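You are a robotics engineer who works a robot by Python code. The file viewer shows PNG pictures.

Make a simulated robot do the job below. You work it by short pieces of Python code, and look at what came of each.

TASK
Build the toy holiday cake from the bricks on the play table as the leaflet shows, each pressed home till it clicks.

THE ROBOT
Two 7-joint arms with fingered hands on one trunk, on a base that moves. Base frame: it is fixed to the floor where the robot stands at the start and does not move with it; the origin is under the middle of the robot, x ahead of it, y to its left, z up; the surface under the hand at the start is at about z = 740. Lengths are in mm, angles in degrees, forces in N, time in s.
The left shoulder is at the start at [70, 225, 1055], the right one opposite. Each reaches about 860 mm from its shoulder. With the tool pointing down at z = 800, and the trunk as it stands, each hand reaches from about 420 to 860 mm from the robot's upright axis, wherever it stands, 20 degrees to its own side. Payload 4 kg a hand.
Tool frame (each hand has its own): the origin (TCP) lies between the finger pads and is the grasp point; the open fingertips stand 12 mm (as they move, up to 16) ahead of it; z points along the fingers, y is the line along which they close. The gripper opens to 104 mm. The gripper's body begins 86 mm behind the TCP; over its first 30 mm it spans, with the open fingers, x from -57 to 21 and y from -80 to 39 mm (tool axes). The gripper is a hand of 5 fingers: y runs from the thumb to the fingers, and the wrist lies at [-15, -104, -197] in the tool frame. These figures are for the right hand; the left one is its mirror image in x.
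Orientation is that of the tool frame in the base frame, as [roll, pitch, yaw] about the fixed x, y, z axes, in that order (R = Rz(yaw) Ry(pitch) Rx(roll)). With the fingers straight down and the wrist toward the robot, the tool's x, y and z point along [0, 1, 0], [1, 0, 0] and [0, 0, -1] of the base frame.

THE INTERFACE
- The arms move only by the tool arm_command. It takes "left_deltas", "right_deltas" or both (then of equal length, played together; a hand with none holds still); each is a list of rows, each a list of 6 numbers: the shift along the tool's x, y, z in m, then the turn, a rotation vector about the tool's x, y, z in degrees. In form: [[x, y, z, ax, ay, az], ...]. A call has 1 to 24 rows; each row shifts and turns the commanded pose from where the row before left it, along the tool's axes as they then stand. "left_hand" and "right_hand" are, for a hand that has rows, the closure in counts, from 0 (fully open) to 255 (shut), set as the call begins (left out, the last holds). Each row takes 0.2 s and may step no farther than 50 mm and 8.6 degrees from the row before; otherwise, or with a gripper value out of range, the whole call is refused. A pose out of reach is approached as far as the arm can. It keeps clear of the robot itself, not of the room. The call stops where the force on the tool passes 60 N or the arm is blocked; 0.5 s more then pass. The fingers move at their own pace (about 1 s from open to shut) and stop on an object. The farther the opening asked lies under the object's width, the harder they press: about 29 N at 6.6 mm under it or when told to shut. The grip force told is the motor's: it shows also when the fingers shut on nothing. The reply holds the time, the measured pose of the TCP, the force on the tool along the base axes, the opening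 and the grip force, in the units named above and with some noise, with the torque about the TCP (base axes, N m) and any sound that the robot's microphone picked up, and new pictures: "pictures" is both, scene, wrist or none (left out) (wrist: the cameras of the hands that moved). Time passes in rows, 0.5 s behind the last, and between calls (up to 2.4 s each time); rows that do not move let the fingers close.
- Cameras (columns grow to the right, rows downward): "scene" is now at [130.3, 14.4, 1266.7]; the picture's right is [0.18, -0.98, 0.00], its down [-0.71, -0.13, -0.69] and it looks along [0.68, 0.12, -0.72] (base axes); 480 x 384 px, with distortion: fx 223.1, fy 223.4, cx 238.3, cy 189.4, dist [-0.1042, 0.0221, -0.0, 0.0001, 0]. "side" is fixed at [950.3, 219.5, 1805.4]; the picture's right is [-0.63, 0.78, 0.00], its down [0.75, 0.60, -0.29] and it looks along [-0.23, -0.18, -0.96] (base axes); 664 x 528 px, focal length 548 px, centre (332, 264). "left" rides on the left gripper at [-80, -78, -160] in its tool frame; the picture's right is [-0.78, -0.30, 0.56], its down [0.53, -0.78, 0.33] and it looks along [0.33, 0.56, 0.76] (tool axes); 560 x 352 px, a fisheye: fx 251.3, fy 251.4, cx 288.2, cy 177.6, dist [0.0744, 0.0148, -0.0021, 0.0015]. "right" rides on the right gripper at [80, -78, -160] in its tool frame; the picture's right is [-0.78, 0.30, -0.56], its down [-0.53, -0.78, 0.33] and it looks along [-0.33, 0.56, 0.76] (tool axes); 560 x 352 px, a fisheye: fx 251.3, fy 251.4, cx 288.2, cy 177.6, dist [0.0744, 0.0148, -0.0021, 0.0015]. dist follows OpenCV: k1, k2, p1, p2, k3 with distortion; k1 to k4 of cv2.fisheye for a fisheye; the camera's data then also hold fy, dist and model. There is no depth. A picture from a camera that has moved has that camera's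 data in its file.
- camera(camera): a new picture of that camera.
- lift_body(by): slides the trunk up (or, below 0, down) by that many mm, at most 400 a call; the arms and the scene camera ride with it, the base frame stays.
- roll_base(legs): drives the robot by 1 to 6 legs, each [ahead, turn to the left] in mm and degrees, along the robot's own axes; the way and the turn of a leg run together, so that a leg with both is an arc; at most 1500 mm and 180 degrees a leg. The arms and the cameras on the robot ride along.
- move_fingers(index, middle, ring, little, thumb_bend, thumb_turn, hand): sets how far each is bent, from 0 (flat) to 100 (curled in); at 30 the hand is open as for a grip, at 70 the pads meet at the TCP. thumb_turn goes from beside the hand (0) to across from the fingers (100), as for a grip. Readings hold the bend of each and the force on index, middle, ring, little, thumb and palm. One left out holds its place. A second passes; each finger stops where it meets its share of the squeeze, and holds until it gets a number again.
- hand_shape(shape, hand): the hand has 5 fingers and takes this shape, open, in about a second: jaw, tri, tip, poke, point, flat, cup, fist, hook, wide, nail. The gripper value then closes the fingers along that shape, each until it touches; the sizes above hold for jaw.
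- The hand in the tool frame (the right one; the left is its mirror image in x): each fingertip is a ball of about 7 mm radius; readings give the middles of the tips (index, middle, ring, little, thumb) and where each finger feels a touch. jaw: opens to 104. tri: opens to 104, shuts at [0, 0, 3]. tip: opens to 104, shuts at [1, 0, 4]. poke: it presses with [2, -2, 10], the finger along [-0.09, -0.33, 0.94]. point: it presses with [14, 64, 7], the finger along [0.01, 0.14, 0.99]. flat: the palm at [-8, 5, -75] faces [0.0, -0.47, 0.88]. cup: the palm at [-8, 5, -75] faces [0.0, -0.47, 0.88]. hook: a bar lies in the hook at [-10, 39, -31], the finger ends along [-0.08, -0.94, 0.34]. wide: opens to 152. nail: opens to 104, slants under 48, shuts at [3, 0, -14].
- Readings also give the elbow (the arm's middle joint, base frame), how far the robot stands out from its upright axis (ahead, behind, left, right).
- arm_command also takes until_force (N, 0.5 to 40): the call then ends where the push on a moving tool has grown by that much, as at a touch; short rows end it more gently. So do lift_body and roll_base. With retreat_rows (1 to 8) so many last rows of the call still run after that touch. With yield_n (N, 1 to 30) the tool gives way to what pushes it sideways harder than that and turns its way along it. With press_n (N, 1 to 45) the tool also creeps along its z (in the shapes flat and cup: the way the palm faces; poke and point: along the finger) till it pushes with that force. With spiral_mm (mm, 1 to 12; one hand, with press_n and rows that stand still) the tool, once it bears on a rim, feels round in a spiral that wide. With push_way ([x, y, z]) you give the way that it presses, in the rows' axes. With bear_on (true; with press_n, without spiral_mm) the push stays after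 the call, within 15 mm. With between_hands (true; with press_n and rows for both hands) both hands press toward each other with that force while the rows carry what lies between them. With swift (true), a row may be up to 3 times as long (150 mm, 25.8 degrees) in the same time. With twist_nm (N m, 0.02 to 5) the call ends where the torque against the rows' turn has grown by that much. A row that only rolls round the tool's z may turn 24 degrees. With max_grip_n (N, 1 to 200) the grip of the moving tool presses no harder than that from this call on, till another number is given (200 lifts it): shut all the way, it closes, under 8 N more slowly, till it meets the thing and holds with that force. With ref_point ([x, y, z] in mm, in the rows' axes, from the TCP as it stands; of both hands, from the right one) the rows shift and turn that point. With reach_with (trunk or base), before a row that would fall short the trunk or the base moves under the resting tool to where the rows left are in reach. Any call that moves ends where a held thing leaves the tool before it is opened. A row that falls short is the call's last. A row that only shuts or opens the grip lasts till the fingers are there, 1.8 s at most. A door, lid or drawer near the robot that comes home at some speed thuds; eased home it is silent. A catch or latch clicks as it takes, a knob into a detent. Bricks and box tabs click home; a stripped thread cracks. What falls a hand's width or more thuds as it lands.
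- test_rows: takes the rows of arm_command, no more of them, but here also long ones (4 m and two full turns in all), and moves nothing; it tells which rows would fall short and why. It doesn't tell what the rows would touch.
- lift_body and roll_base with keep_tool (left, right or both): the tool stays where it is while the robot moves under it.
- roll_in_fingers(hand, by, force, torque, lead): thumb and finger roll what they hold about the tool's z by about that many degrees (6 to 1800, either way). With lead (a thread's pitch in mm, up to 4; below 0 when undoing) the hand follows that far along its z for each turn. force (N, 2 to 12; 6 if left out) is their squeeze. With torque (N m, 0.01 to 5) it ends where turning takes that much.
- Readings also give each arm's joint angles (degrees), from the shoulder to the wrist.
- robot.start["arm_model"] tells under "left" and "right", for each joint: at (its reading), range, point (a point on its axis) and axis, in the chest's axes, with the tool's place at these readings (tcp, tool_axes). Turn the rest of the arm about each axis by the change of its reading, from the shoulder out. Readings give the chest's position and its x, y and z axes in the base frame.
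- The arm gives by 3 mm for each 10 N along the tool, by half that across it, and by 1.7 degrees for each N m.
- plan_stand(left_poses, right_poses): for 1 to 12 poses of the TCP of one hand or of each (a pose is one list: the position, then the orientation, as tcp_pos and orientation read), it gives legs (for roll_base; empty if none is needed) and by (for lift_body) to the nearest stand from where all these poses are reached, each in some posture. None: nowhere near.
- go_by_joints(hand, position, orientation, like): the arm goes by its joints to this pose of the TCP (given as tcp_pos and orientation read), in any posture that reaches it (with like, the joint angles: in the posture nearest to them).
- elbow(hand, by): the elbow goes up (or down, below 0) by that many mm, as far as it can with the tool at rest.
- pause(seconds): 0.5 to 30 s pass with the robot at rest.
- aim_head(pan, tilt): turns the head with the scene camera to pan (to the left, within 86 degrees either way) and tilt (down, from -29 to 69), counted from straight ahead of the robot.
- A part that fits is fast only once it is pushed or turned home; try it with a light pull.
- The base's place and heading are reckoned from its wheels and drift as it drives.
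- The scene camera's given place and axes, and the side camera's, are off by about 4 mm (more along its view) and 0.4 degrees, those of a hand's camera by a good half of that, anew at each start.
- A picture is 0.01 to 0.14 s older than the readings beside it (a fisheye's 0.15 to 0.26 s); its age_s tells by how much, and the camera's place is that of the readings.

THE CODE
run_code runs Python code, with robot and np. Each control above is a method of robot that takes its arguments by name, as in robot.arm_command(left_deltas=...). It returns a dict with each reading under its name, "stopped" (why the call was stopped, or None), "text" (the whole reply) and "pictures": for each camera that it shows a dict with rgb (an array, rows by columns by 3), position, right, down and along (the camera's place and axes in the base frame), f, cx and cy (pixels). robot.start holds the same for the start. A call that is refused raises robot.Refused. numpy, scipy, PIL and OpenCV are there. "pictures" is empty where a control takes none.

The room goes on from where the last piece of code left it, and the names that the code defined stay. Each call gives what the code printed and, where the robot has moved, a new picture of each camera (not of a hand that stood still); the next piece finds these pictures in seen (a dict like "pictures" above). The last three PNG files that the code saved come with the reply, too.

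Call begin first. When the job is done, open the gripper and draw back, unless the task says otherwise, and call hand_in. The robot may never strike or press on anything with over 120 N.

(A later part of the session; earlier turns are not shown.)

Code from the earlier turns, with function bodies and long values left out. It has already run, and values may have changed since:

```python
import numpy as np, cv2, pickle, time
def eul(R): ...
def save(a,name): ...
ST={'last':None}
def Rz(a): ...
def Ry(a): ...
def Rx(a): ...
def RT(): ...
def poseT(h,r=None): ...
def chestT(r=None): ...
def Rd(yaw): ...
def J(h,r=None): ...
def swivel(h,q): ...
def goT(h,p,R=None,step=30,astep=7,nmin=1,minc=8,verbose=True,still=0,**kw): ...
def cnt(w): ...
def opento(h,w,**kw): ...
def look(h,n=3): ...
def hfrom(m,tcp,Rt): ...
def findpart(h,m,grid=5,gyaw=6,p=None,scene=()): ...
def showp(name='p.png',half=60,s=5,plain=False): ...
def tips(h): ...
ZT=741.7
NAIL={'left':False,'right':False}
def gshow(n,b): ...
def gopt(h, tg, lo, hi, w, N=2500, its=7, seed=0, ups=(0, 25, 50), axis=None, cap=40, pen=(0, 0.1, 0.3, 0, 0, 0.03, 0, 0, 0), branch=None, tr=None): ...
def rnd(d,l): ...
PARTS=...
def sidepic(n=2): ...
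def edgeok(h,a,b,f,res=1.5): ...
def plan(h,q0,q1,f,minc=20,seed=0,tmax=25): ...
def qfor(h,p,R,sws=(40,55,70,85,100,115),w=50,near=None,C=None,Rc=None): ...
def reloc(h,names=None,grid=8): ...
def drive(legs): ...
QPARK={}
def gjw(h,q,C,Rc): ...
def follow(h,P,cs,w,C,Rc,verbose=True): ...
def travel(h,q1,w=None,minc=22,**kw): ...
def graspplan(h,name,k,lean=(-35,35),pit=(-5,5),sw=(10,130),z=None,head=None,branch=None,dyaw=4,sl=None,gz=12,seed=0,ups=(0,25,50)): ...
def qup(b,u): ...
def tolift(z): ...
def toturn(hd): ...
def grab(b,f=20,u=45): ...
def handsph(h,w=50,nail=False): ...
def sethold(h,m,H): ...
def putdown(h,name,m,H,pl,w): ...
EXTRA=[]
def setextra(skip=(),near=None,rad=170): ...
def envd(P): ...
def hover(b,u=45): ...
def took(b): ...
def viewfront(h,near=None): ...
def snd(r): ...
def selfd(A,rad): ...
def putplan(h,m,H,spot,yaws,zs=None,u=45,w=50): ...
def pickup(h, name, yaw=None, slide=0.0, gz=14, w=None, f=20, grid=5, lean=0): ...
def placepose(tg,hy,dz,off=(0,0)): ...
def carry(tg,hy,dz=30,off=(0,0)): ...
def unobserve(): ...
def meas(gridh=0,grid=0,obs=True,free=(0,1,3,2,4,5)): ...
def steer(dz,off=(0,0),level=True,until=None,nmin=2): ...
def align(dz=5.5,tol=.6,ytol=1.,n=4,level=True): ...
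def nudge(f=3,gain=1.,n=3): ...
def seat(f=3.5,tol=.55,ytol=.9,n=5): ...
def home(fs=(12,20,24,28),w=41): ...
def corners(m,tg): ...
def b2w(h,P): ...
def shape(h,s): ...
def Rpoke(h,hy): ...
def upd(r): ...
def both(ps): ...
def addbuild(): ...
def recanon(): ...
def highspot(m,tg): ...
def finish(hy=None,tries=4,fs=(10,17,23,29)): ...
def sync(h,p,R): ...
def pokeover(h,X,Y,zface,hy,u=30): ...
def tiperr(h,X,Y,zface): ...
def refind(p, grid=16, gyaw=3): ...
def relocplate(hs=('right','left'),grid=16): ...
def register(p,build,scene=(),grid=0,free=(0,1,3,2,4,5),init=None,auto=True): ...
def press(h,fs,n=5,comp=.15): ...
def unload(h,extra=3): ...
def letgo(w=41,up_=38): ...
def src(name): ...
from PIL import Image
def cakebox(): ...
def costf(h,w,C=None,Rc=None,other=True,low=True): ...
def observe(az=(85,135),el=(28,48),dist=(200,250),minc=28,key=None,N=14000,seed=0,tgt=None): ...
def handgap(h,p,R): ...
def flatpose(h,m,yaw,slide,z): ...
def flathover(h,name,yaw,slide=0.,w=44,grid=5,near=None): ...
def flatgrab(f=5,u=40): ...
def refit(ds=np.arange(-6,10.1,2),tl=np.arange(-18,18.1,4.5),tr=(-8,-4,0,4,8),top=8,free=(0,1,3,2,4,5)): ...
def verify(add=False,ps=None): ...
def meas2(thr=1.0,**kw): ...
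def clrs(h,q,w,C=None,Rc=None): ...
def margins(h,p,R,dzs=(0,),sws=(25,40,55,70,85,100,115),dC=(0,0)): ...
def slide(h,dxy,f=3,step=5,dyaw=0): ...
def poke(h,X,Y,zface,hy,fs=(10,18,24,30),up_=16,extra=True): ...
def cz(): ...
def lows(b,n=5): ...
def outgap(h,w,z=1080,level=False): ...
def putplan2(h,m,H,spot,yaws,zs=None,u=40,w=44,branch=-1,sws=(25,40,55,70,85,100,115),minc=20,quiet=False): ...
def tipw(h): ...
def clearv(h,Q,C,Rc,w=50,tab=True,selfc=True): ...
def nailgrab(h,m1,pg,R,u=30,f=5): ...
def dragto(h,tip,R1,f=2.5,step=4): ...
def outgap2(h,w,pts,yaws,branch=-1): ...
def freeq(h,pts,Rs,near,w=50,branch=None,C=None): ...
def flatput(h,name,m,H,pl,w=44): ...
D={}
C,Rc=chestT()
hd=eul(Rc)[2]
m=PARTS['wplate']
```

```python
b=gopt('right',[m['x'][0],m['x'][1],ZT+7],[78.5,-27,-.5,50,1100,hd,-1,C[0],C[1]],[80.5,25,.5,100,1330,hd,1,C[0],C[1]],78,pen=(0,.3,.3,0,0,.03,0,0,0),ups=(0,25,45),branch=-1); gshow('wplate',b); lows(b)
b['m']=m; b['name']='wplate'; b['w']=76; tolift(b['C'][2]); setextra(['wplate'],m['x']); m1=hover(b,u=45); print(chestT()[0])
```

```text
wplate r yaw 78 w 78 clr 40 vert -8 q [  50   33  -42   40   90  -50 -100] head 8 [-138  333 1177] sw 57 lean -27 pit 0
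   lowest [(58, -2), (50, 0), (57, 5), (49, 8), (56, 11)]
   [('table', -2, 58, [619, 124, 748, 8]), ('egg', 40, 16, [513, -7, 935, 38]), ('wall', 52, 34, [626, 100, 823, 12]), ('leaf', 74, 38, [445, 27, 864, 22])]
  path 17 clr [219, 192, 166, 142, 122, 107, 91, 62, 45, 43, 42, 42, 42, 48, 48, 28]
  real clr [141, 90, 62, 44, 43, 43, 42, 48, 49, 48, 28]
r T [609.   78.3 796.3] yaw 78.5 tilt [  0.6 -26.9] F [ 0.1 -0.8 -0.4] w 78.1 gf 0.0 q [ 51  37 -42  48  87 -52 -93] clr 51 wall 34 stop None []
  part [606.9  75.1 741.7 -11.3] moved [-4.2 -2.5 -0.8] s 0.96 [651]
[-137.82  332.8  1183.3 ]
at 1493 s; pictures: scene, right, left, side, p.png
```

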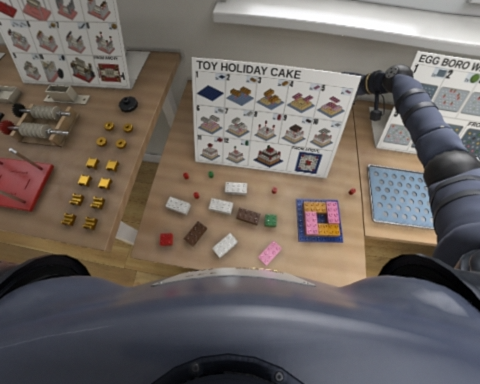

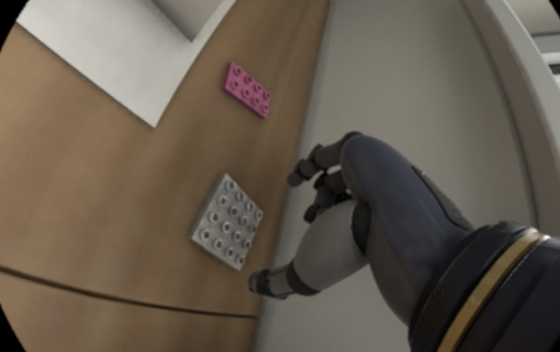

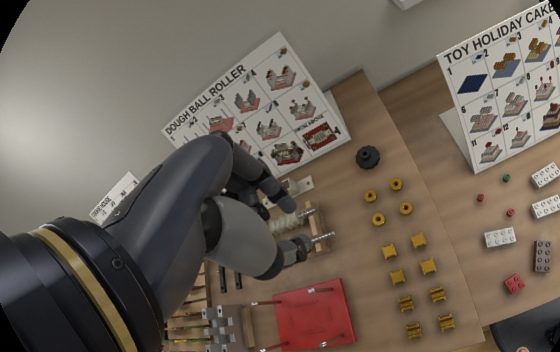

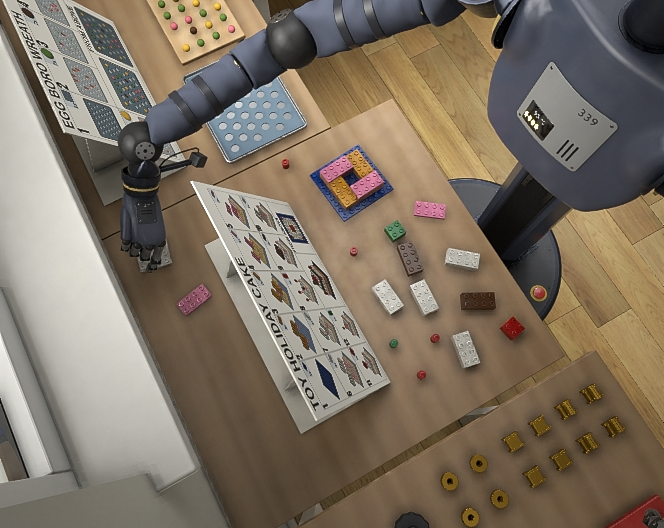

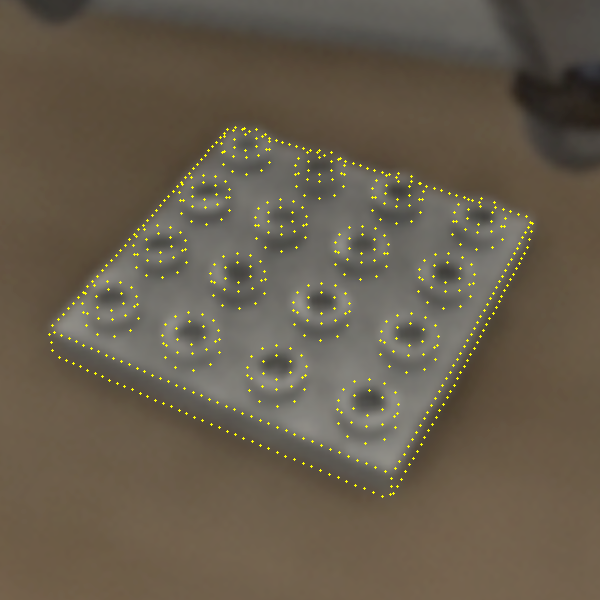

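```python
code='''
def pressv(h,f,n=7,**kw):
    R=poseT(h)[1]; r=upd(robot.arm_command(**{h+'_deltas':[[0.]*6]*n},press_n=f,push_way=[float(x) for x in R.T@[0,0,-1.]],**kw))
    print('   pressv',f,'tips',np.round(tipw(h)-[0,0,ZT],1).tolist(),'F',np.round(RT().T@np.array(r.get(h+'_mean force',r[h+'_wrist_force'])),1),r[h+'_finger forces'],'w',r[h+'_grip_width'],r['stopped'] or ''); return r
'''
open('lib41.py','w').write(code); exec(code)
h='right'; m1=b['m1']; R=Rd(m1['x'][3]+90)@Ry(-27)@Rx(-.6); T=tips(h); print(np.round(T@R.T,1))
pg=np.r_[m1['x'][:2]+[1.,0],ZT+7]-R@T.mean(0)
goT(h,pg+[0,0,18],R,step=8,verbose=False,minc=15); r=goT(h,pg+[0,0,3],R,step=3,until_force=3,minc=15)
pressv(h,3,8); pressv(h,3,7,right_hand=255,max_grip_n=5)
H=hfrom(m1,*poseT(h)); r=goT(h,poseT(h)[0]+[0,0,7],R,step=2,minc=15); print(r['right_finger forces'],r['right_grip_width'],r['right_touch'])
pic=look(h,2); save(np.clip(np.array(Image.fromarray(pic['rgb'][140:310,190:350]).resize((800,850),Image.BICUBIC))*1.4,0,255).astype(np.uint8),'a.png')
```

```text
[[ 10.6  44.1  -3.2]
 [ -8.  -44.8  -3.4]]
r T [607.1  76.7 756.7] yaw 78.7 tilt [ -0.8 -27. ] F [-0.  -1.  -0.2] w 78.1 gf 0.0 q [  49   33  -40   40   90  -51 -102] clr 38 egg 16 stop None []
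   pressv 3 tips [[617.5, 120.2, 5.8], [599.5, 30.0, 6.4]] F [-0.4 -0.   1.6] [0.2, 0.0, 0.0, 0.0, 2.3, 0.1] w 75.4 
   pressv 3 tips [[617.0, 109.8, 7.0], [603.2, 39.8, 8.1]] F [-0.2 -0.3  3.3] [3.9, 0.0, 0.1, 0.1, 4.5, 0.0] w 58.2 
r T [607.4  77.4 756.9] yaw 79.4 tilt [ -0.7 -27.2] F [0.5 0.2 1.7] w 42.6 gf 5.4 q [  49   33  -39   39   90  -51 -103] clr 38 egg 16 stop None []
[4.5, 0.0, 0.0, 0.0, 5.2, 0.0] 42.6 [[0.2, 28.6, 10.2], None, None, None, [0.5, -29.9, 8.0]]
at 1501 s; pictures: scene, right, side, a.png
```

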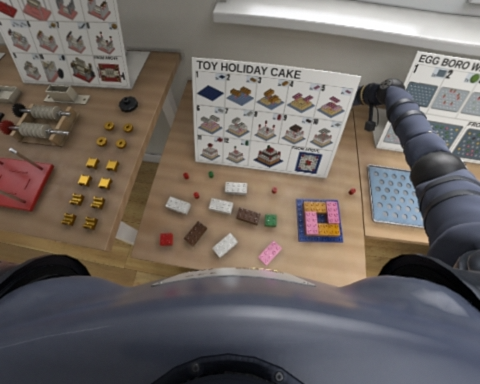

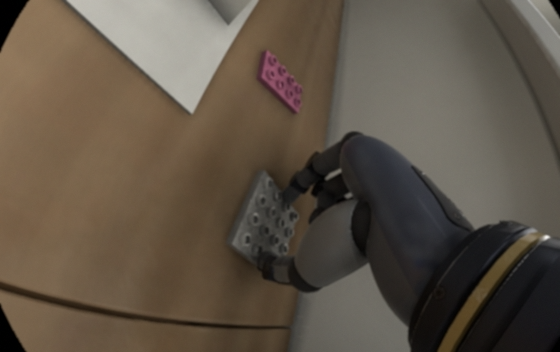

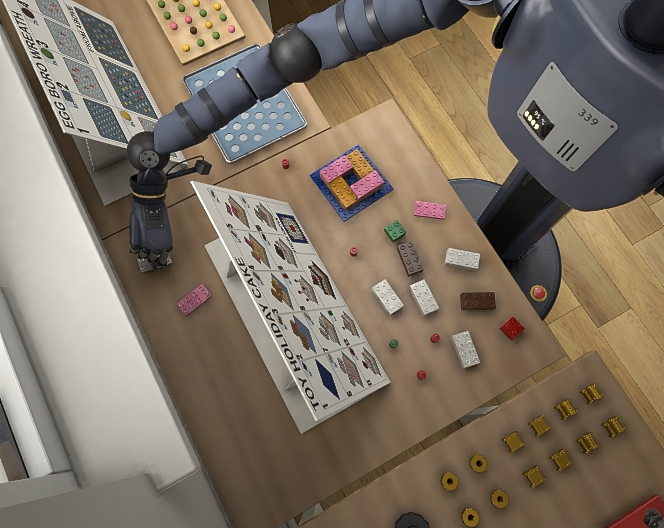

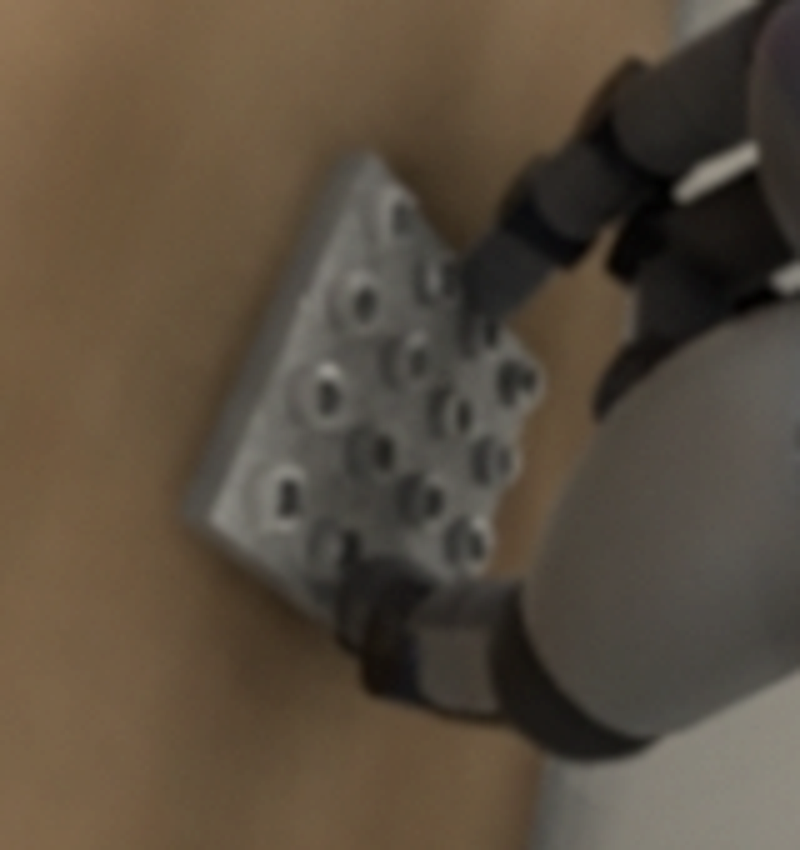

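```python
h='right'; opento(h,76); goT(h,poseT(h)[0]+[0,0,38],step=8,minc=15)
m1,p=findpart(h,b['m1'],grid=5,gyaw=6); PARTS['wplate']=m1
shape(h,'nail'); ims=[]
for w in (90,78,68,60,52,44):
    r=opento(h,w); print(w,r['right_grip_width'],tips(h).tolist(),r['right_bend'])
    if w in (78,68,60,44): ims.append(np.array(Image.fromarray(look(h)['rgb'][130:310,230:350]).resize((360,540),Image.BICUBIC)))
save(np.clip(np.hstack(ims)*1.5,0,255).astype(np.uint8),'a.png')
```

```text
r T [608.4  77.4 793.7] yaw 79.4 tilt [ -0.7 -27.2] F [0.7 0.7 0.5] w 77.7 gf 0.0 q [ 50  36 -40  47  88 -53 -95] clr 50 egg 18 stop None []
  part [605.8  74.1 741.7 -11. ] moved [-1.1 -1.1  0.3] s 0.93 [649]
90 88.9 [[0.7, 52.3, 4.4], [0.7, -52.9, 2.7]] [35.0, 93.0, 95.0, 96.0, 36.0, 98.0]
78 78.7 [[-0.2, 45.7, 3.6], [0.1, -46.9, 2.9]] [40.0, 93.0, 95.0, 96.0, 40.0, 99.0]
68 69.4 [[0.1, 38.7, 1.5], [0.8, -39.5, 1.0]] [46.0, 93.0, 95.0, 97.0, 42.0, 100.0]
60 61.6 [[-0.8, 33.3, -3.8], [0.2, -34.0, -4.2]] [54.0, 94.0, 96.0, 98.0, 41.0, 100.0]
52 54.3 [[0.8, 31.6, -9.1], [0.1, -33.3, -10.1]] [57.0, 94.0, 96.0, 96.0, 38.0, 100.0]
44 45.2 [[1.3, 29.0, -14.2], [0.7, -30.0, -15.3]] [62.0, 93.0, 95.0, 97.0, 40.0, 100.0]
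at 1514 s; pictures: scene, right, side, a.png
```

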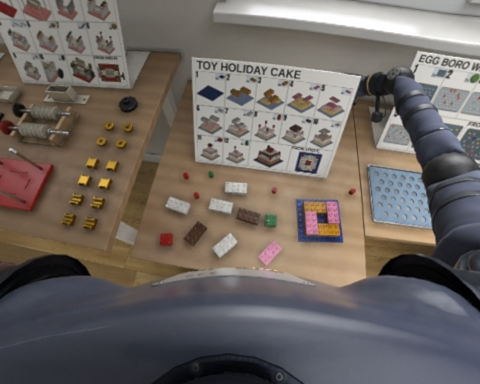

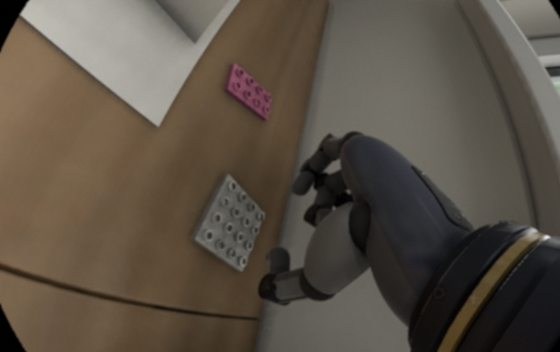

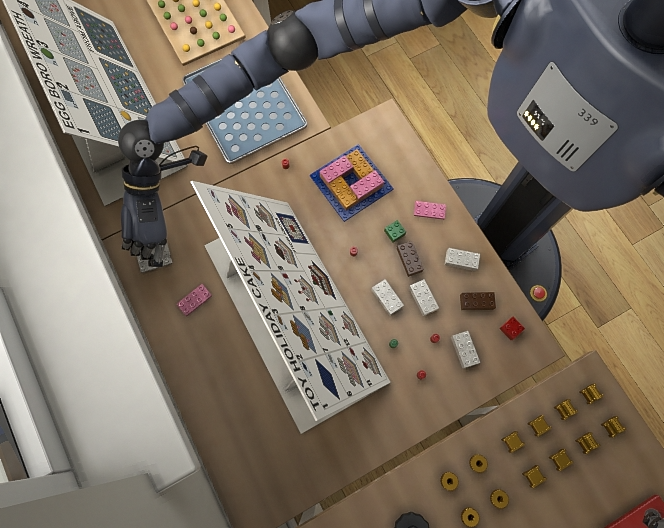

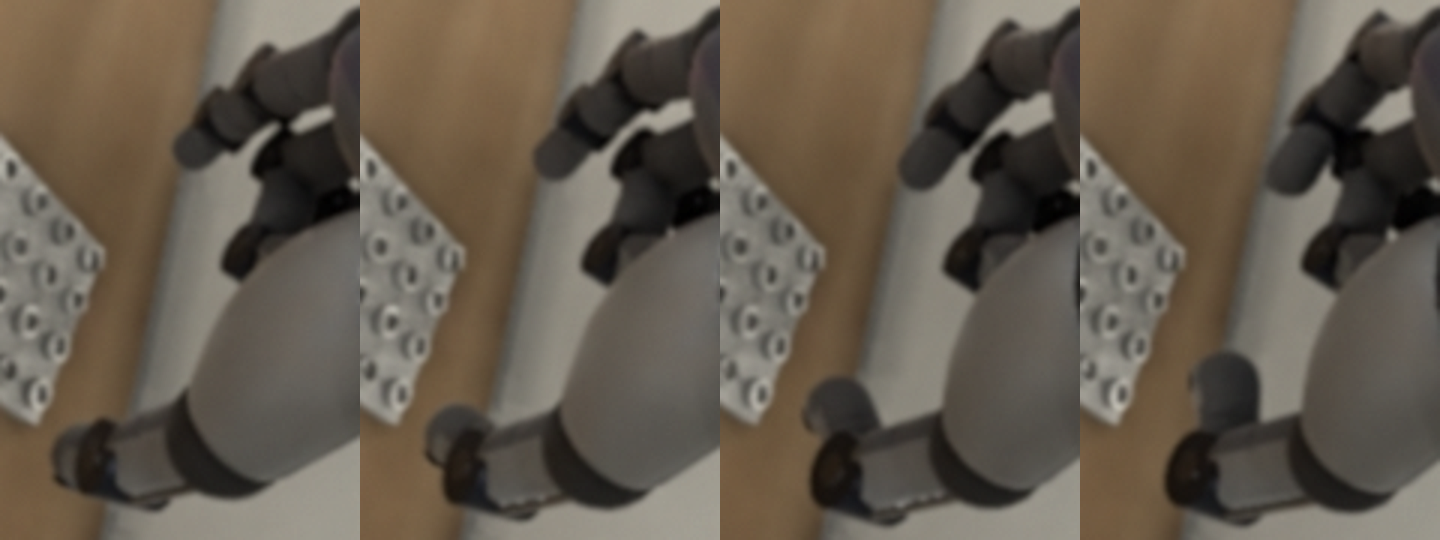

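```python
h='right'; opento(h,79); NAIL[h]=False; m1=PARTS['wplate']; R=Rd(m1['x'][3]+90)@Ry(-25)@Rx(-.4); T=tips(h)
pg=np.r_[m1['x'][:2]+[.5,0],ZT+7]-R@T.mean(0)
goT(h,pg+[0,0,18],R,step=8,verbose=False,minc=15); r=goT(h,pg+[0,0,3],R,step=3,until_force=3,minc=15)
pressv(h,3,7); pressv(h,3,4,right_hand=cnt(72),max_grip_n=5); pressv(h,8,7); r=pressv(h,8,7,right_hand=255,max_grip_n=3); print(r['right_touch'],tips(h).tolist())
H=hfrom(m1,*poseT(h)); r=goT(h,poseT(h)[0]+[0,0,9],R,step=3,minc=15); print(r['right_finger forces'],r['right_grip_width'],r['right_touch'],tips(h).tolist())
pic=look(h,2); save(np.clip(np.array(Image.fromarray(pic['rgb'][140:310,190:350]).resize((800,850),Image.BICUBIC))*1.4,0,255).astype(np.uint8),'a.png')
```

```text
r T [604.2  73.3 754.3] yaw 79.3 tilt [ -0.3 -25. ] F [ 0.6 -0.1 -0.2] w 76.1 gf 0.1 q [  51   32  -39   37   89  -54 -103] clr 33 egg 16 stop None []
   pressv 3 tips [[614.2, 113.2, 5.8], [599.2, 30.7, 6.4]] F [-0.3  0.2  2.1] [2.2, 0.1, 0.0, 0.0, 2.1, 0.0] w 79.7 
   pressv 3 tips [[613.9, 110.0, 6.4], [600.2, 33.7, 6.5]] F [-0.3  0.1  3.3] [1.9, 0.0, 0.0, 0.1, 1.4, 0.0] w 73.4 
   pressv 8 tips [[615.2, 115.7, 5.4], [599.8, 34.6, 5.7]] F [-0.7  0.6  6.3] [3.3, 0.1, 0.0, 0.0, 5.2, 0.0] w 71.3 
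   pressv 8 tips [[612.4, 112.1, 6.9], [599.0, 34.5, 6.2]] F [-1.8  0.9  8.3] [0.6, 0.0, 0.0, 0.0, 7.3, 0.1] w 70.6 
[[3.2, 39.9, 11.4], None, None, None, [1.0, -45.8, 11.0]] [[-0.3, 37.3, 1.7], [-1.2, -41.4, 3.2]]
r T [604.6  74.6 752. ] yaw 79.0 tilt [ -0.1 -25.2] F [-0.8 -1.6  0.2] w 70.5 gf 3.0 q [  51   31  -38   36   89  -53 -103] clr 32 egg 16 stop stopped in row 3 (right hand): the held thing left the tool; the commanded pose is now the measured one []
Traceback (most recent call last):
  File "code177", line 5, in <module>
    H=hfrom(m1,*poseT(h)); r=goT(h,poseT(h)[0]+[0,0,9],R,step=3,minc=15); print(r['right_finger forces'],r['right_grip_width'],r['right_touch'],tips(h).tolist())
                             ~~~^^^^^^^^^^^^^^^^^^^^^^^^^^^^^^^^^^^^^^^^
RuntimeError: stopped stopped in row 3 (right hand): the held thing left the tool; the commanded pose is now the measured one
at 1526 s; pictures: scene, right, side
```

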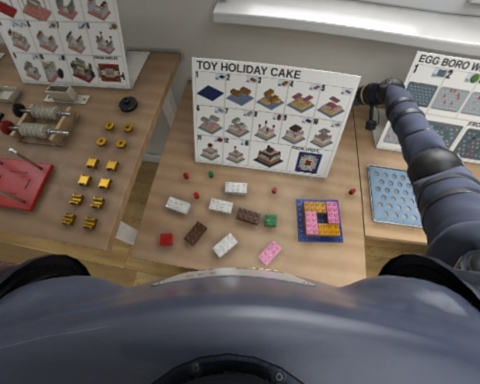

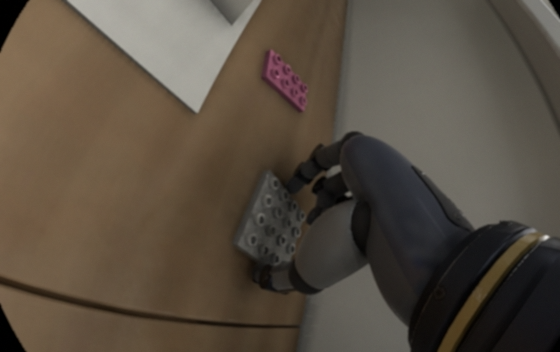

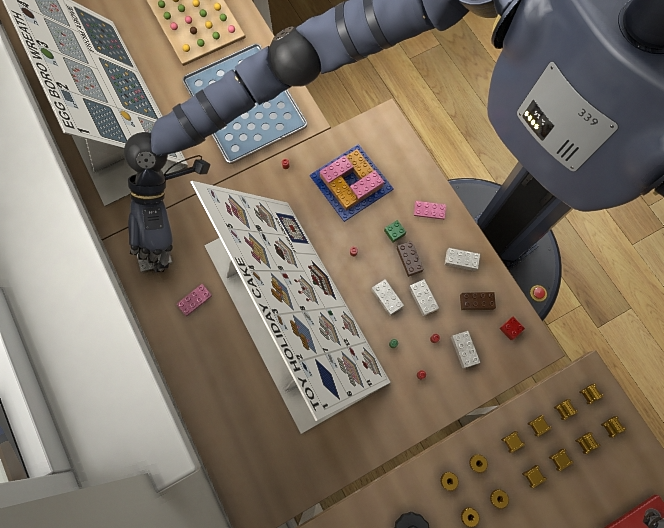

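```python
r=ST['last']; print(r['right_finger forces'],r['right_touch'],np.round(tipw(h)-[0,0,ZT],1).tolist())
opento(h,75,max_grip_n=6); pressv(h,2,7)
def ft(r): print('    ',r['right_finger forces'],r['right_touch'][0],r['right_touch'][4],tips(h).tolist(),r['right_grip_width'],r['right_grip_force'])
r=pressv(h,2,5,right_hand=cnt(70),max_grip_n=5); ft(r)
r=pressv(h,2,5,right_hand=cnt(64),max_grip_n=5); ft(r)
pic=look(h,2); save(np.clip(np.array(Image.fromarray(pic['rgb'][140:310,190:350]).resize((800,850),Image.BICUBIC))*1.4,0,255).astype(np.uint8),'a.png')
```

```text
[0.0, 0.0, 0.1, 0.1, 1.0, 0.0] [None, None, None, None, [2.4, -44.5, 10.6]] [[612.7, 111.0, 8.9], [599.6, 34.9, 7.5]]
   pressv 2 tips [[615.0, 118.9, 6.2], [596.6, 29.4, 7.8]] F [-0.7 -0.1  2.2] [0.0, 0.0, 0.0, 0.1, 2.8, 0.0] w 75.4 
   pressv 2 tips [[614.3, 115.9, 8.6], [599.1, 32.3, 8.2]] F [-0.3 -0.2  2.2] [0.0, 0.0, 0.1, 0.0, 0.0, 0.0] w 69.8 stopped in row 5 (right hand): the held thing left the tool; the commanded pose is now the measured one
Traceback (most recent call last):
  File "code178", line 4, in <module>
    r=pressv(h,2,5,right_hand=cnt(70),max_grip_n=5); ft(r)
                                                     ~~^^^
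  File "code178", line 3, in ft
    def ft(r): print('    ',r['right_finger forces'],r['right_touch'][0],r['right_touch'][4],tips(h).tolist(),r['right_grip_width'],r['right_grip_force'])
                                                     ~^^^^^^^^^^^^^^^
KeyError: 'right_touch'
at 1533 s; pictures: scene, side
```

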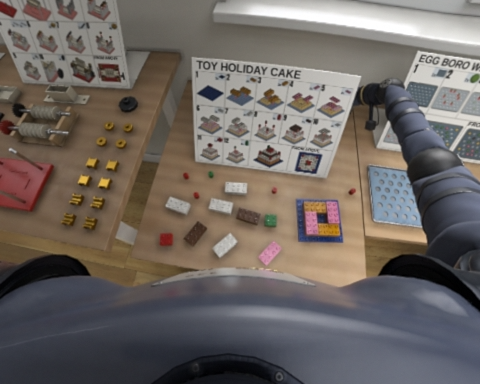

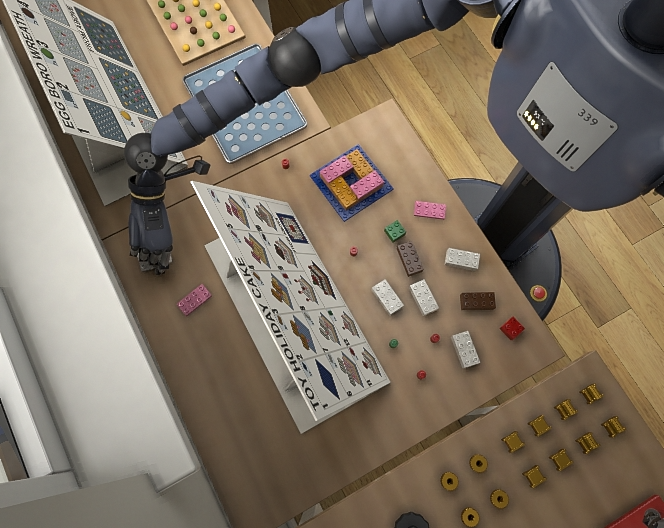

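```python
h='right'; opento(h,80); goT(h,poseT(h)[0]+[0,0,45],step=8,minc=15)
m1,p=findpart(h,PARTS['wplate'],grid=5,gyaw=6); PARTS['wplate']=m1
shape(h,'poke'); print(tips(h)); EXTRA.clear(); C,Rc=chestT(); hd=eul(Rc)[2]; print(C,swivel(h,J(h)))
pts=[m1['x'][:2]]+[np.array(p,float) for p in [(582,66),(555,60),(525,56),(495,54),(465,54),(435,54),(405,55),(375,56),(348,58)]]
x=np.array([70,-22,0,swivel(h,J(h)),C[2],hd,0,C[0],C[1]]); path=[]
for i,t in enumerate(pts):
    dx=np.array([10 if i==0 else 7,6 if i==0 else 4,5 if i==0 else 2,0 if i==0 else 2,0,0,0,0,0])
    b=gopt(h,[t[0],t[1],ZT+13],x-dx,x+dx,20,N=300,its=4,pen=(.05,.1,.2,0,0,0,0,0,0),ups=(0,10),branch=-1,cap=48); gshow(str(np.round(t)),b); path.append(b)
    x=np.array([b['yaw'],b['lean'],b['pit'],b['sw'],C[2],hd,0,C[0],C[1]])
```

```text
r T [605.3  74.3 796.9] yaw 79.1 tilt [ -0.1 -25. ] F [-0.4 -0.1  0.2] w 79.2 gf 0.0 q [ 51  36 -39  46  86 -56 -94] clr 48 egg 18 stop None []
  part [606.1  74.1 741.7  -9.3] moved [ 0.4 -0.   1.7] s 0.95 [653]
[[  1.5   5.6   4. ]
 [ 12.1   1.  -37.4]]
[-137.44  331.87 1184.5 ] 55.09905547810582
[606.  74.] r yaw 69 w 20 clr 48 vert -12 q [ 47  33 -39  45  80 -48 -84] head 8 [-137  332 1184] sw 55 lean -23 pit 0
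[582.  66.] r yaw 67 w 20 clr 51 vert 7 q [ 44  36 -37  51  79 -52 -78] head 8 [-137  332 1184] sw 55 lean -19 pit 0
[555.  60.] r yaw 65 w 20 clr 53 vert 29 q [ 40  39 -34  57  78 -54 -71] head 8 [-137  332 1184] sw 56 lean -15 pit 0
[525.  56.] r yaw 58 w 20 clr 48 vert 37 q [ 34  43 -32  67  74 -54 -57] head 8 [-137  332 1184] sw 58 lean -11 pit 0
[495.  54.] r yaw 51 w 20 clr 52 vert 25 q [ 28  45 -27  75  70 -55 -44] head 8 [-137  332 1184] sw 58 lean -7 pit 0
[465.  54.] r yaw 44 w 20 clr 60 vert 22 q [ 20  46 -21  83  65 -56 -33] head 8 [-137  332 1184] sw 57 lean -3 pit 0
[435.  54.] r yaw 37 w 20 clr 50 vert 24 q [ 12  47 -16  90  61 -56 -22] head 8 [-137  332 1184] sw 58 lean 0 pit 0
[405.  55.] r yaw 30 w 20 clr 43 vert 29 q [  4  48 -11  97  59 -55 -12] head 8 [-137  332 1184] sw 59 lean 4 pit 0
[375.  56.] r yaw 23 w 20 clr 41 vert 35 q [ -6  48  -5 103  56 -51  -2] head 8 [-137  332 1184] sw 61 lean 8 pit -2
[348.  58.] r yaw 16 w 20 clr 42 vert 39 q [-12  49  -2 108  54 -51   8] head 8 [-137  332 1184] sw 63 lean 12 pit 0
at 1537 s; pictures: scene, right, side
```

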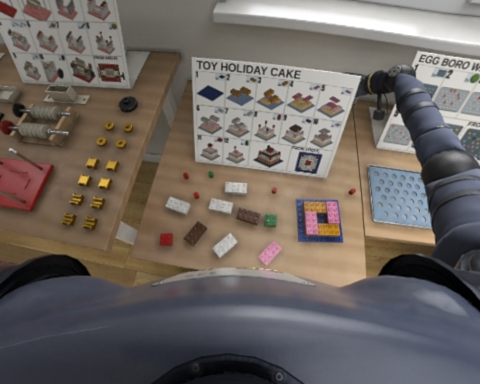

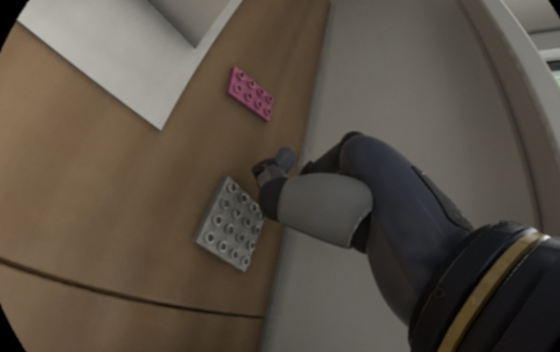

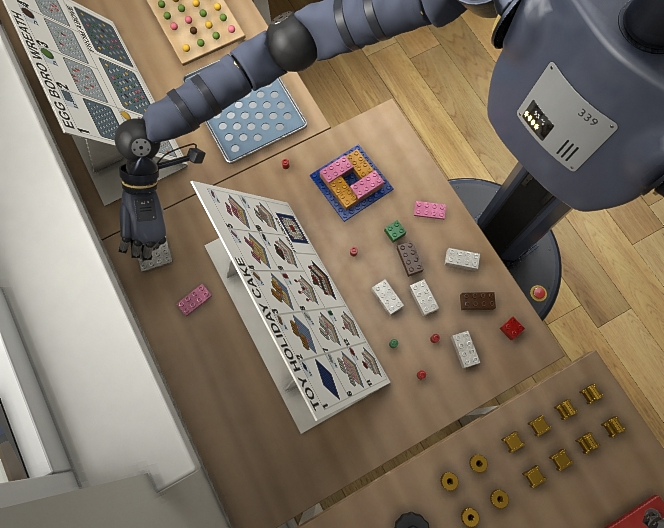

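```python
h='right'; R=path[0]['R']; tg=np.r_[m1['x'][:2],ZT+11.5]; c=tg-R@tips(h)[0]
goT(h,c+[0,0,30],R,step=8,minc=15,verbose=False); goT(h,c+[0,0,9],R,step=6,minc=15,verbose=False); r=goT(h,c,R,step=1.5,until_force=2,minc=15); print(np.round(tipw(h)[0]-[0,0,ZT],1))
for t,b in list(zip(pts,path))[1:5]: dragto(h,t,b['R'],f=3)
```

```text
r T [603.2  69.  759.6] yaw 68.7 tilt [ -0.1 -23.5] F [-0.4  1.3  0.6] w 0.2 gf 0.1 q [ 47  35 -39  46  82 -48 -84] clr 48 egg 18 stop stopped in row 6 (right hand): the force on the tool changed by as much as was asked; the commanded pose now lies on the row's line, as far along as the tool got []
[602.3  70.1  14.3]
  tip [580.8  65.2 755.9] F [0.7 0.4 2.3] q [ 46.  37. -39.  50.  82. -51. -78.] sw 58 cz 1184 [('egg', 48), ('leaf', 54)] 
  tip [556.6  61.9 756.3] F [1.6 0.  3.2] q [ 42.  41. -39.  57.  81. -53. -70.] sw 60 cz 1184 [('egg', 52), ('leaf', 55)] 
  tip [523.9  52.6 757.7] F [1.2 0.  2.2] q [ 37.  46. -38.  67.  79. -51. -56.] sw 64 cz 1184 [('leaf', 52), ('egg', 60)] 
  tip [488.4  49.2 756.9] F [ 0.1 -0.4 -0.6] q [ 32.  50. -38.  75.  76. -49. -43.] sw 68 cz 1184 [('leaf', 53), ('egg', 69)]
at 1550 s; pictures: scene, right, side
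```

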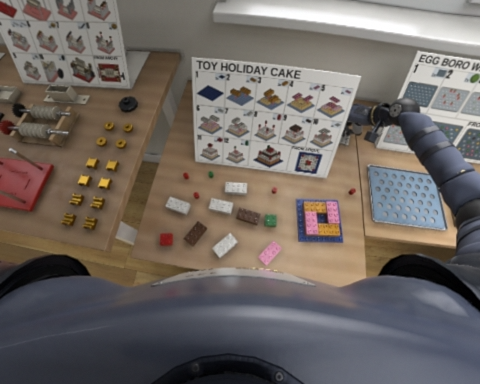

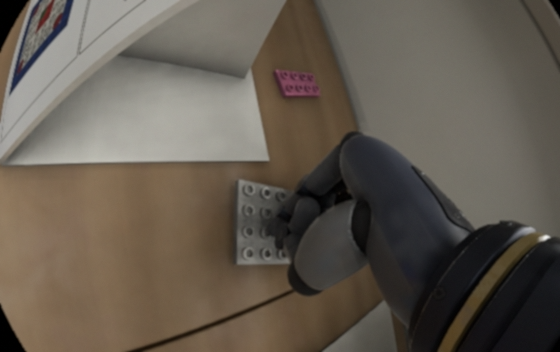

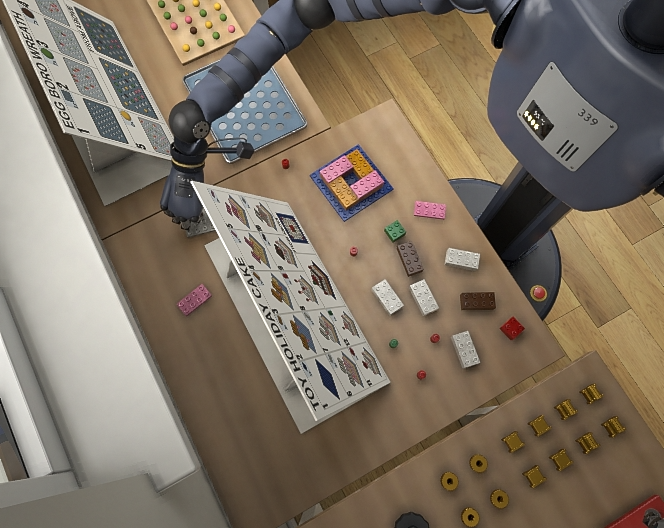

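```python
code='''
def reseat(h,name,at=(0,0),R=None,guess=None,grid=10,gyaw=12):
    unload(h,6); t=tipw(h)[0]; goT(h,poseT(h)[0]+[0,0,26],step=8,minc=15,verbose=False)
    m=PARTS[name]; g=t[:2] if guess is None else guess
    m1,p=findpart(h,dict(m,x=np.r_[g,ZT,m['x'][3],0,0]),grid=grid,gyaw=gyaw); showp(); PARTS[name]=m1; return m1
def setfinger(h,name,at=(0,0),R=None):
    m=PARTS[name]; R=poseT(h)[1] if R is None else R; tg=np.r_[m['x'][:2]+(Rz(m['x'][3])@np.r_[at,0])[:2],ZT+11.]; c=tg-R@tips(h)[0]
    goT(h,c+[0,0,24],R,step=8,minc=15,verbose=False); goT(h,c+[0,0,10],R,step=6,minc=15,verbose=False); e=tipw(h)[0]-tg
    goT(h,poseT(h)[0]-[e[0],e[1],e[2]],R,step=1.5,until_force=2,minc=15,verbose=False); pressv(h,3.5,5)
'''
open('lib42.py','w').write(code); exec(code)
m1=reseat(h,'wplate',guess=tipw(h)[0][:2]+[8,6])
```

```text
part [493.   56.3 741.7 -13.8] moved [-3.4  1.  -4.5] s 1.0 [548]
at 1553 s; pictures: scene, right, side, p.png
```

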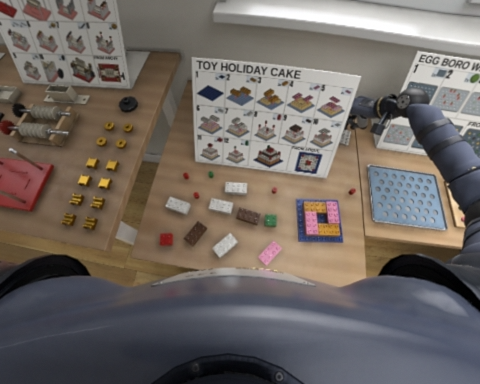

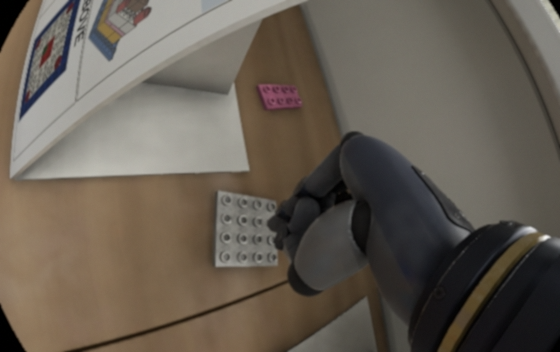

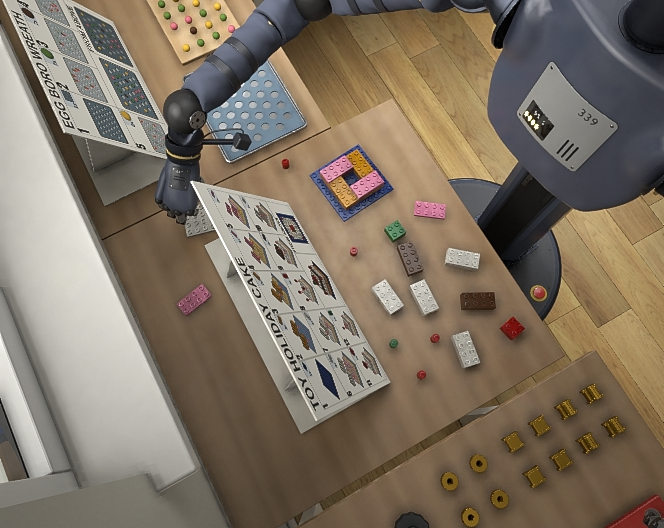

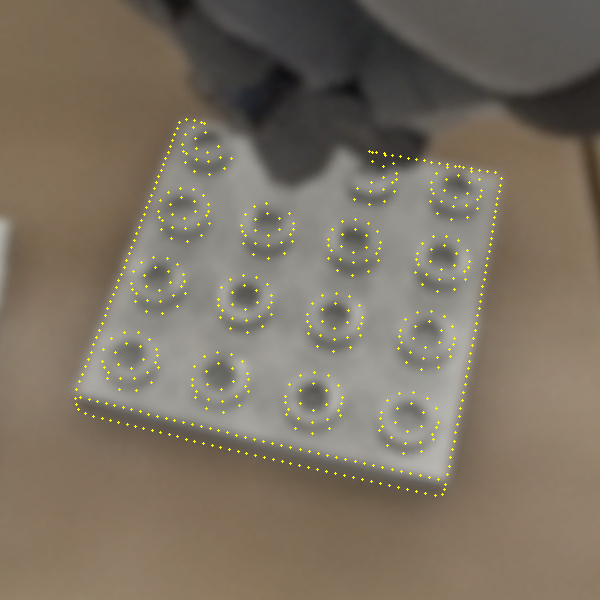

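```python
setfinger(h,'wplate',(-16,0),path[4]['R'])
for t,b in list(zip(pts,path))[5:]: dragto(h,t+[-14,0],b['R'],f=3.5)
m1=reseat(h,'wplate',guess=tipw(h)[0][:2]+[17,2])
```

```text
pressv 3.5 tips [[478.4, 61.3, 11.9], [470.7, 65.0, 55.3]] F [-0.   0.1  2.4] [4.0, 0.1, 0.0, 0.0, 0.1, 0.0] w 0.2 
  tip [451.   51.7 756.4] F [0.2 1.4 3.4] q [ 24.  55. -36.  85.  73. -47. -28.] sw 73 cz 1184 [('leaf', 60), ('egg', 82)] 
  tip [423.   56.6 753.6] F [1.  0.1 3.8] q [ 18.  59. -34.  92.  69. -44. -15.] sw 76 cz 1184 [('leaf', 48), ('egg', 90)] 
  tip [391.3  54.6 754.9] F [ 0.5 -0.2  3.1] q [ 10.  63. -31.  99.  65. -40.  -1.] sw 81 cz 1184 [('leaf', 43), ('egg', 92)] 
  tip [363.5  57.5 752.6] F [1.7 0.1 4.5] q [ -0.  67. -26. 106.  58. -33.  14.] sw 87 cz 1184 [('leaf', 42), ('egg', 106)] 
  tip [329.   55.3 753.4] F [ 0.2 -0.4  4.2] q [-10.  70. -21. 110.  54. -32.  28.] sw 91 cz 1184 [('leaf', 44), ('strutR', 120)] 
  part [346.3  49.2 741.7 -25.3] moved [  0.3  -8.1 -11.5] s 1.06 [359]
at 1573 s; pictures: scene, right, side, p.png
```

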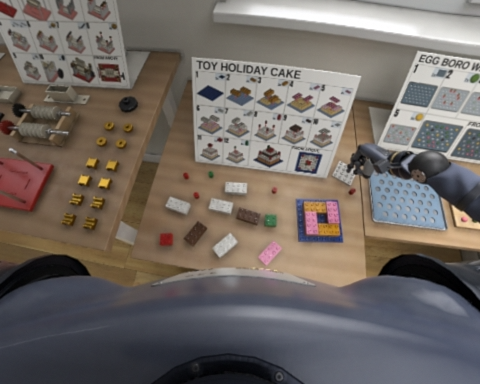

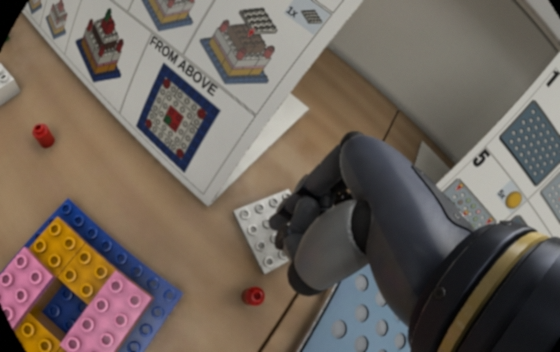

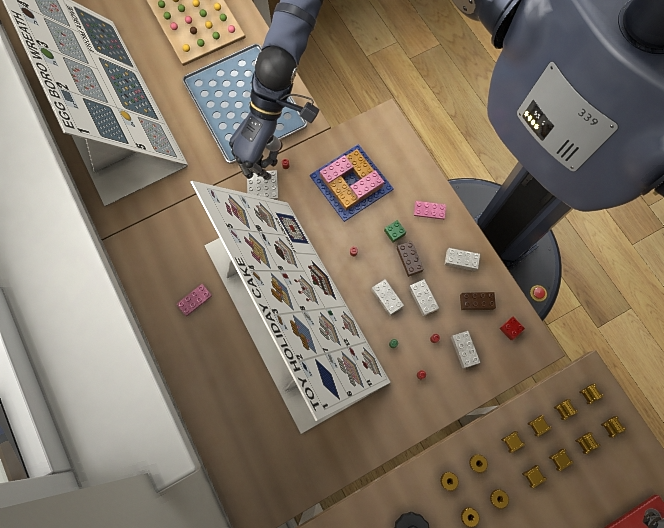

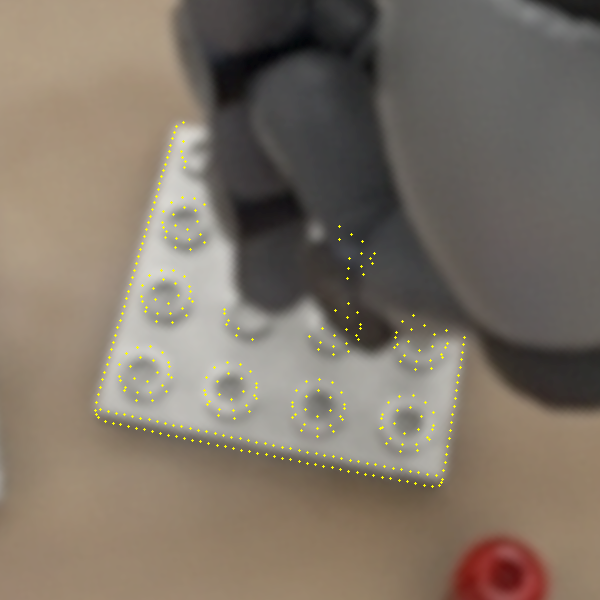

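```python
h='right'; goT(h,poseT(h)[0]+[0,0,45],step=12,minc=15); shape(h,'point'); EXTRA.clear(); C,Rc=chestT()
for zr in ((C[2],C[2]),(1100,1200)):
    b=gopt(h,[577,205,ZT+13],[40,-45,-45,40,zr[0],hd,0,C[0],C[1]],[120,45,10,110,zr[1],hd,0,C[0],C[1]],50,pen=(0,.1,.05,0,0,.03,0,0,0),ups=(0,25),branch=-1); gshow('pk1 drag',b); lows(b); D[zr[1]]=b
NAIL[h]=True
for tg in ([590,90],[580,80],[600,95]):
    out=[]
    for yw in (80,70,60,50,40):
        b=gopt(h,[tg[0],tg[1],ZT+6.5],[yw-2,-8,-1,40,1100,hd,0,C[0],C[1]],[yw+2,8,1,110,1300,hd,0,C[0],C[1]],44,N=600,its=5,pen=(0,.2,.3,0,0,0,0,0,0),ups=(0,25,45),branch=-1); out.append('%d:%d(l%d z%d)'%(yw,b['c'],b['lean'],b['C'][2]))
    print(tg,' '.join(out))
NAIL[h]='point'
```

```text
r T [333.4  54.1 835. ] yaw 16.0 tilt [ 0.2 12.1] F [-0.7 -0.2  0.5] w 0.2 gf 0.0 q [-13  83 -14 119  60 -33  36] clr 47 leaf 56 stop None []
pk1 drag r yaw 80 w 50 clr 40 vert 6 q [  60   29  -68   27  122  -57 -106] head 8 [-138  332 1184] sw 77 lean -14 pit -8
   lowest [(57, 7), (49, 16), (56, 17), (48, 23), (55, 26)]
   [('table', 7, 57, [576, 204, 757, 8]), ('leaf', 46, 38, [448, 56, 880, 22]), ('egg', 50, 16, [531, 17, 929, 38]), ('strutR', 61, 49, [559, 160, 768, 11])]
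pk1 drag r yaw 77 w 50 clr 41 vert -5 q [ 63  26 -39  28  89 -76 -85] head 8 [-138  332 1102] sw 48 lean -1 pit -6
   lowest [(57, 7), (56, 17), (49, 19), (48, 26), (55, 27)]
   [('table', 7, 57, [577, 204, 757, 8]), ('egg', 42, 16, [561, 15, 932, 38]), ('leaf', 49, 38, [471, 60, 904, 22]), ('wall', 55, 34, [623, 148, 809, 12])]
[590, 90] 80:20(l-8 z1100) 70:31(l-8 z1114) 60:33(l-6 z1129) 50:27(l1 z1103) 40:24(l7 z1130)
[580, 80] 80:14(l-8 z1105) 70:27(l-8 z1138) 60:35(l-8 z1142) 50:28(l-1 z1127) 40:24(l6 z1100)
[600, 95] 80:-99(l0 z1162) 70:33(l-8 z1108) 60:33(l-7 z1130) 50:28(l1 z1129) 40:27(l7 z1100)
at 1575 s; pictures: scene, right, side
```

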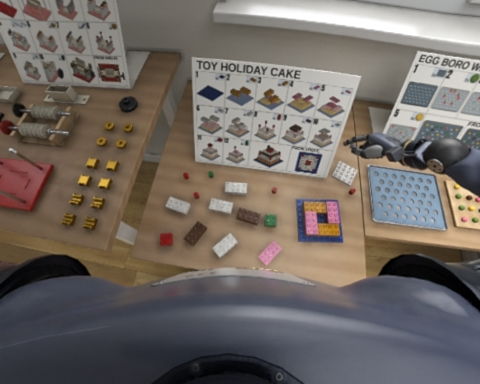

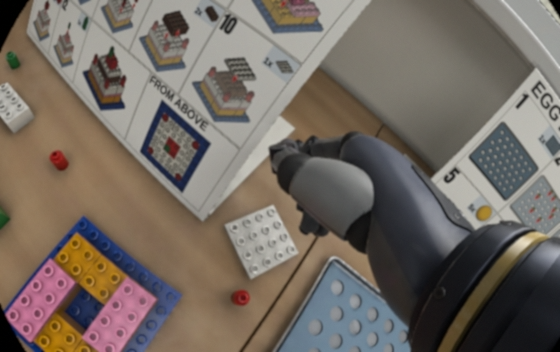

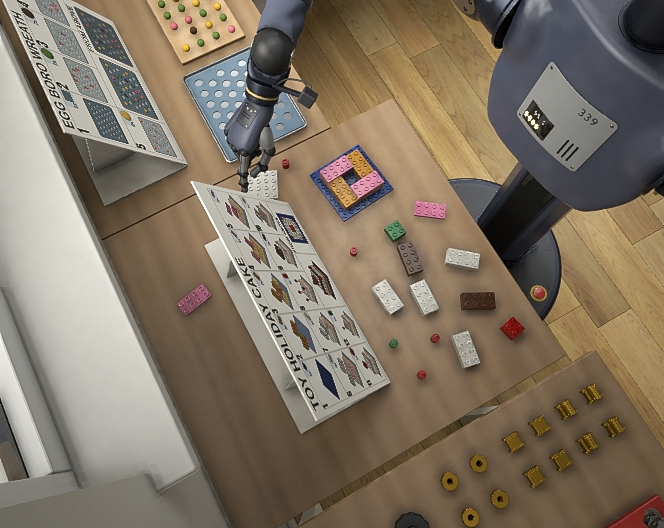

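```python
h='right'; print(clrs(h,J(h),50)[:2]); C,Rc=chestT()
b0=gopt(h,[577,205,ZT+13],[60,-20,-15,45,C[2],hd,0,C[0],C[1]],[90,0,0,80,C[2],hd,0,C[0],C[1]],50,pen=(0,0,.05,0,0,.03,0,0,0),ups=(0,25),branch=-1); gshow('start',b0)
pts=[(577,205),(579,185),(581,165),(583,145),(585,125),(587,105),(588,86)]; path=[b0]
for t in pts[1:]:
    a=path[-1]; x=np.array([a['yaw'],a['lean'],a['pit'],a['sw'],C[2],hd,0,C[0],C[1]]); dx=np.array([8,4,3,2,0,0,0,0,0])
    b=gopt(h,[t[0],t[1],ZT+13],x-dx,x+dx,50,N=300,its=4,pen=(0,.03,.03,0,0,0,0,0,0),ups=(0,10),branch=-1); gshow(str(t),b); path.append(b)
travel(h,qup(path[-1],60),50,minc=22); travel(h,qup(b0,28),50,minc=22); print(chestT()[0],swivel(h,J(h)),clrs(h,J(h),50))
m1,p=findpart(h,PARTS['pk1'],grid=5,gyaw=3); showp(); print(np.round(tipw(h),1))
```

```text
[('leaf', 23, 57, [389, 82, 841, 8]), ('table', 91, 57, [389, 82, 841, 8])]
start r yaw 90 w 50 clr 43 vert 6 q [  62   29  -72   31  118  -55 -110] head 8 [-138  332 1184] sw 80 lean -20 pit -1
(579, 185) r yaw 86 w 50 clr 53 vert 2 q [  63   29  -71   27  116  -58 -106] head 8 [-138  332 1184] sw 79 lean -16 pit 0
(581, 165) r yaw 78 w 50 clr 48 vert 1 q [ 62  33 -70  33 111 -56 -92] head 8 [-138  332 1184] sw 80 lean -12 pit 1
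(583, 145) r yaw 70 w 50 clr 49 vert 8 q [ 58  40 -68  45 107 -48 -82] head 8 [-138  332 1184] sw 80 lean -13 pit 0
(585, 125) r yaw 62 w 50 clr 47 vert 11 q [ 57  43 -68  49 103 -45 -70] head 8 [-138  332 1184] sw 82 lean -11 pit 1
(587, 105) r yaw 54 w 50 clr 45 vert 17 q [ 53  47 -65  56  94 -41 -57] head 8 [-138  332 1184] sw 81 lean -12 pit 0
(588, 86) r yaw 47 w 50 clr 40 vert 25 q [ 50  50 -63  62  85 -37 -43] head 8 [-138  332 1184] sw 82 lean -13 pit 0
  path 11 clr [23, 46, 53, 48, 46, 45, 45, 45, 47, 46]
  real clr [46, 56, 52, 47, 46, 46, 45, 47, 46, 46]
r T [555.1  30.4 817.7] yaw 46.8 tilt [  0.  -12.6] F [ 0.4 -0.8  1.5] w 0.0 gf 0.0 q [ 53  54 -61  70  81 -44 -36] clr 46 leaf 38 stop None []
  path 6 clr [45, 45, 45, 45, 20]
  real clr [46, 45, 48, 44, 21]
r T [591.4 140.5 787.3] yaw 90.5 tilt [ -1.3 -20. ] F [ 0.5 -0.1 -0.2] w 0.0 gf 0.1 q [  62   32  -65   38  110  -57 -103] clr 43 leaf 38 stop None []
[-137.39  332.54 1183.9 ] 73.92010944614485 [('table', 36, 57, [577, 204, 786, 8]), ('leaf', 43, 38, [456, 54, 915, 22]), ('sill', 57, 16, [539, 33, 976, 38]), ('wall', 66, 34, [612, 164, 858, 12])]
  part [573.8 203.7 741.7  11.7] moved [-3.6 -1.7 -0.9] s 0.71 [388]
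[[577.7 203.8 783.7]
 [565.  171.8 807.6]]
at 1590 s; pictures: scene, right, side, p.png
```

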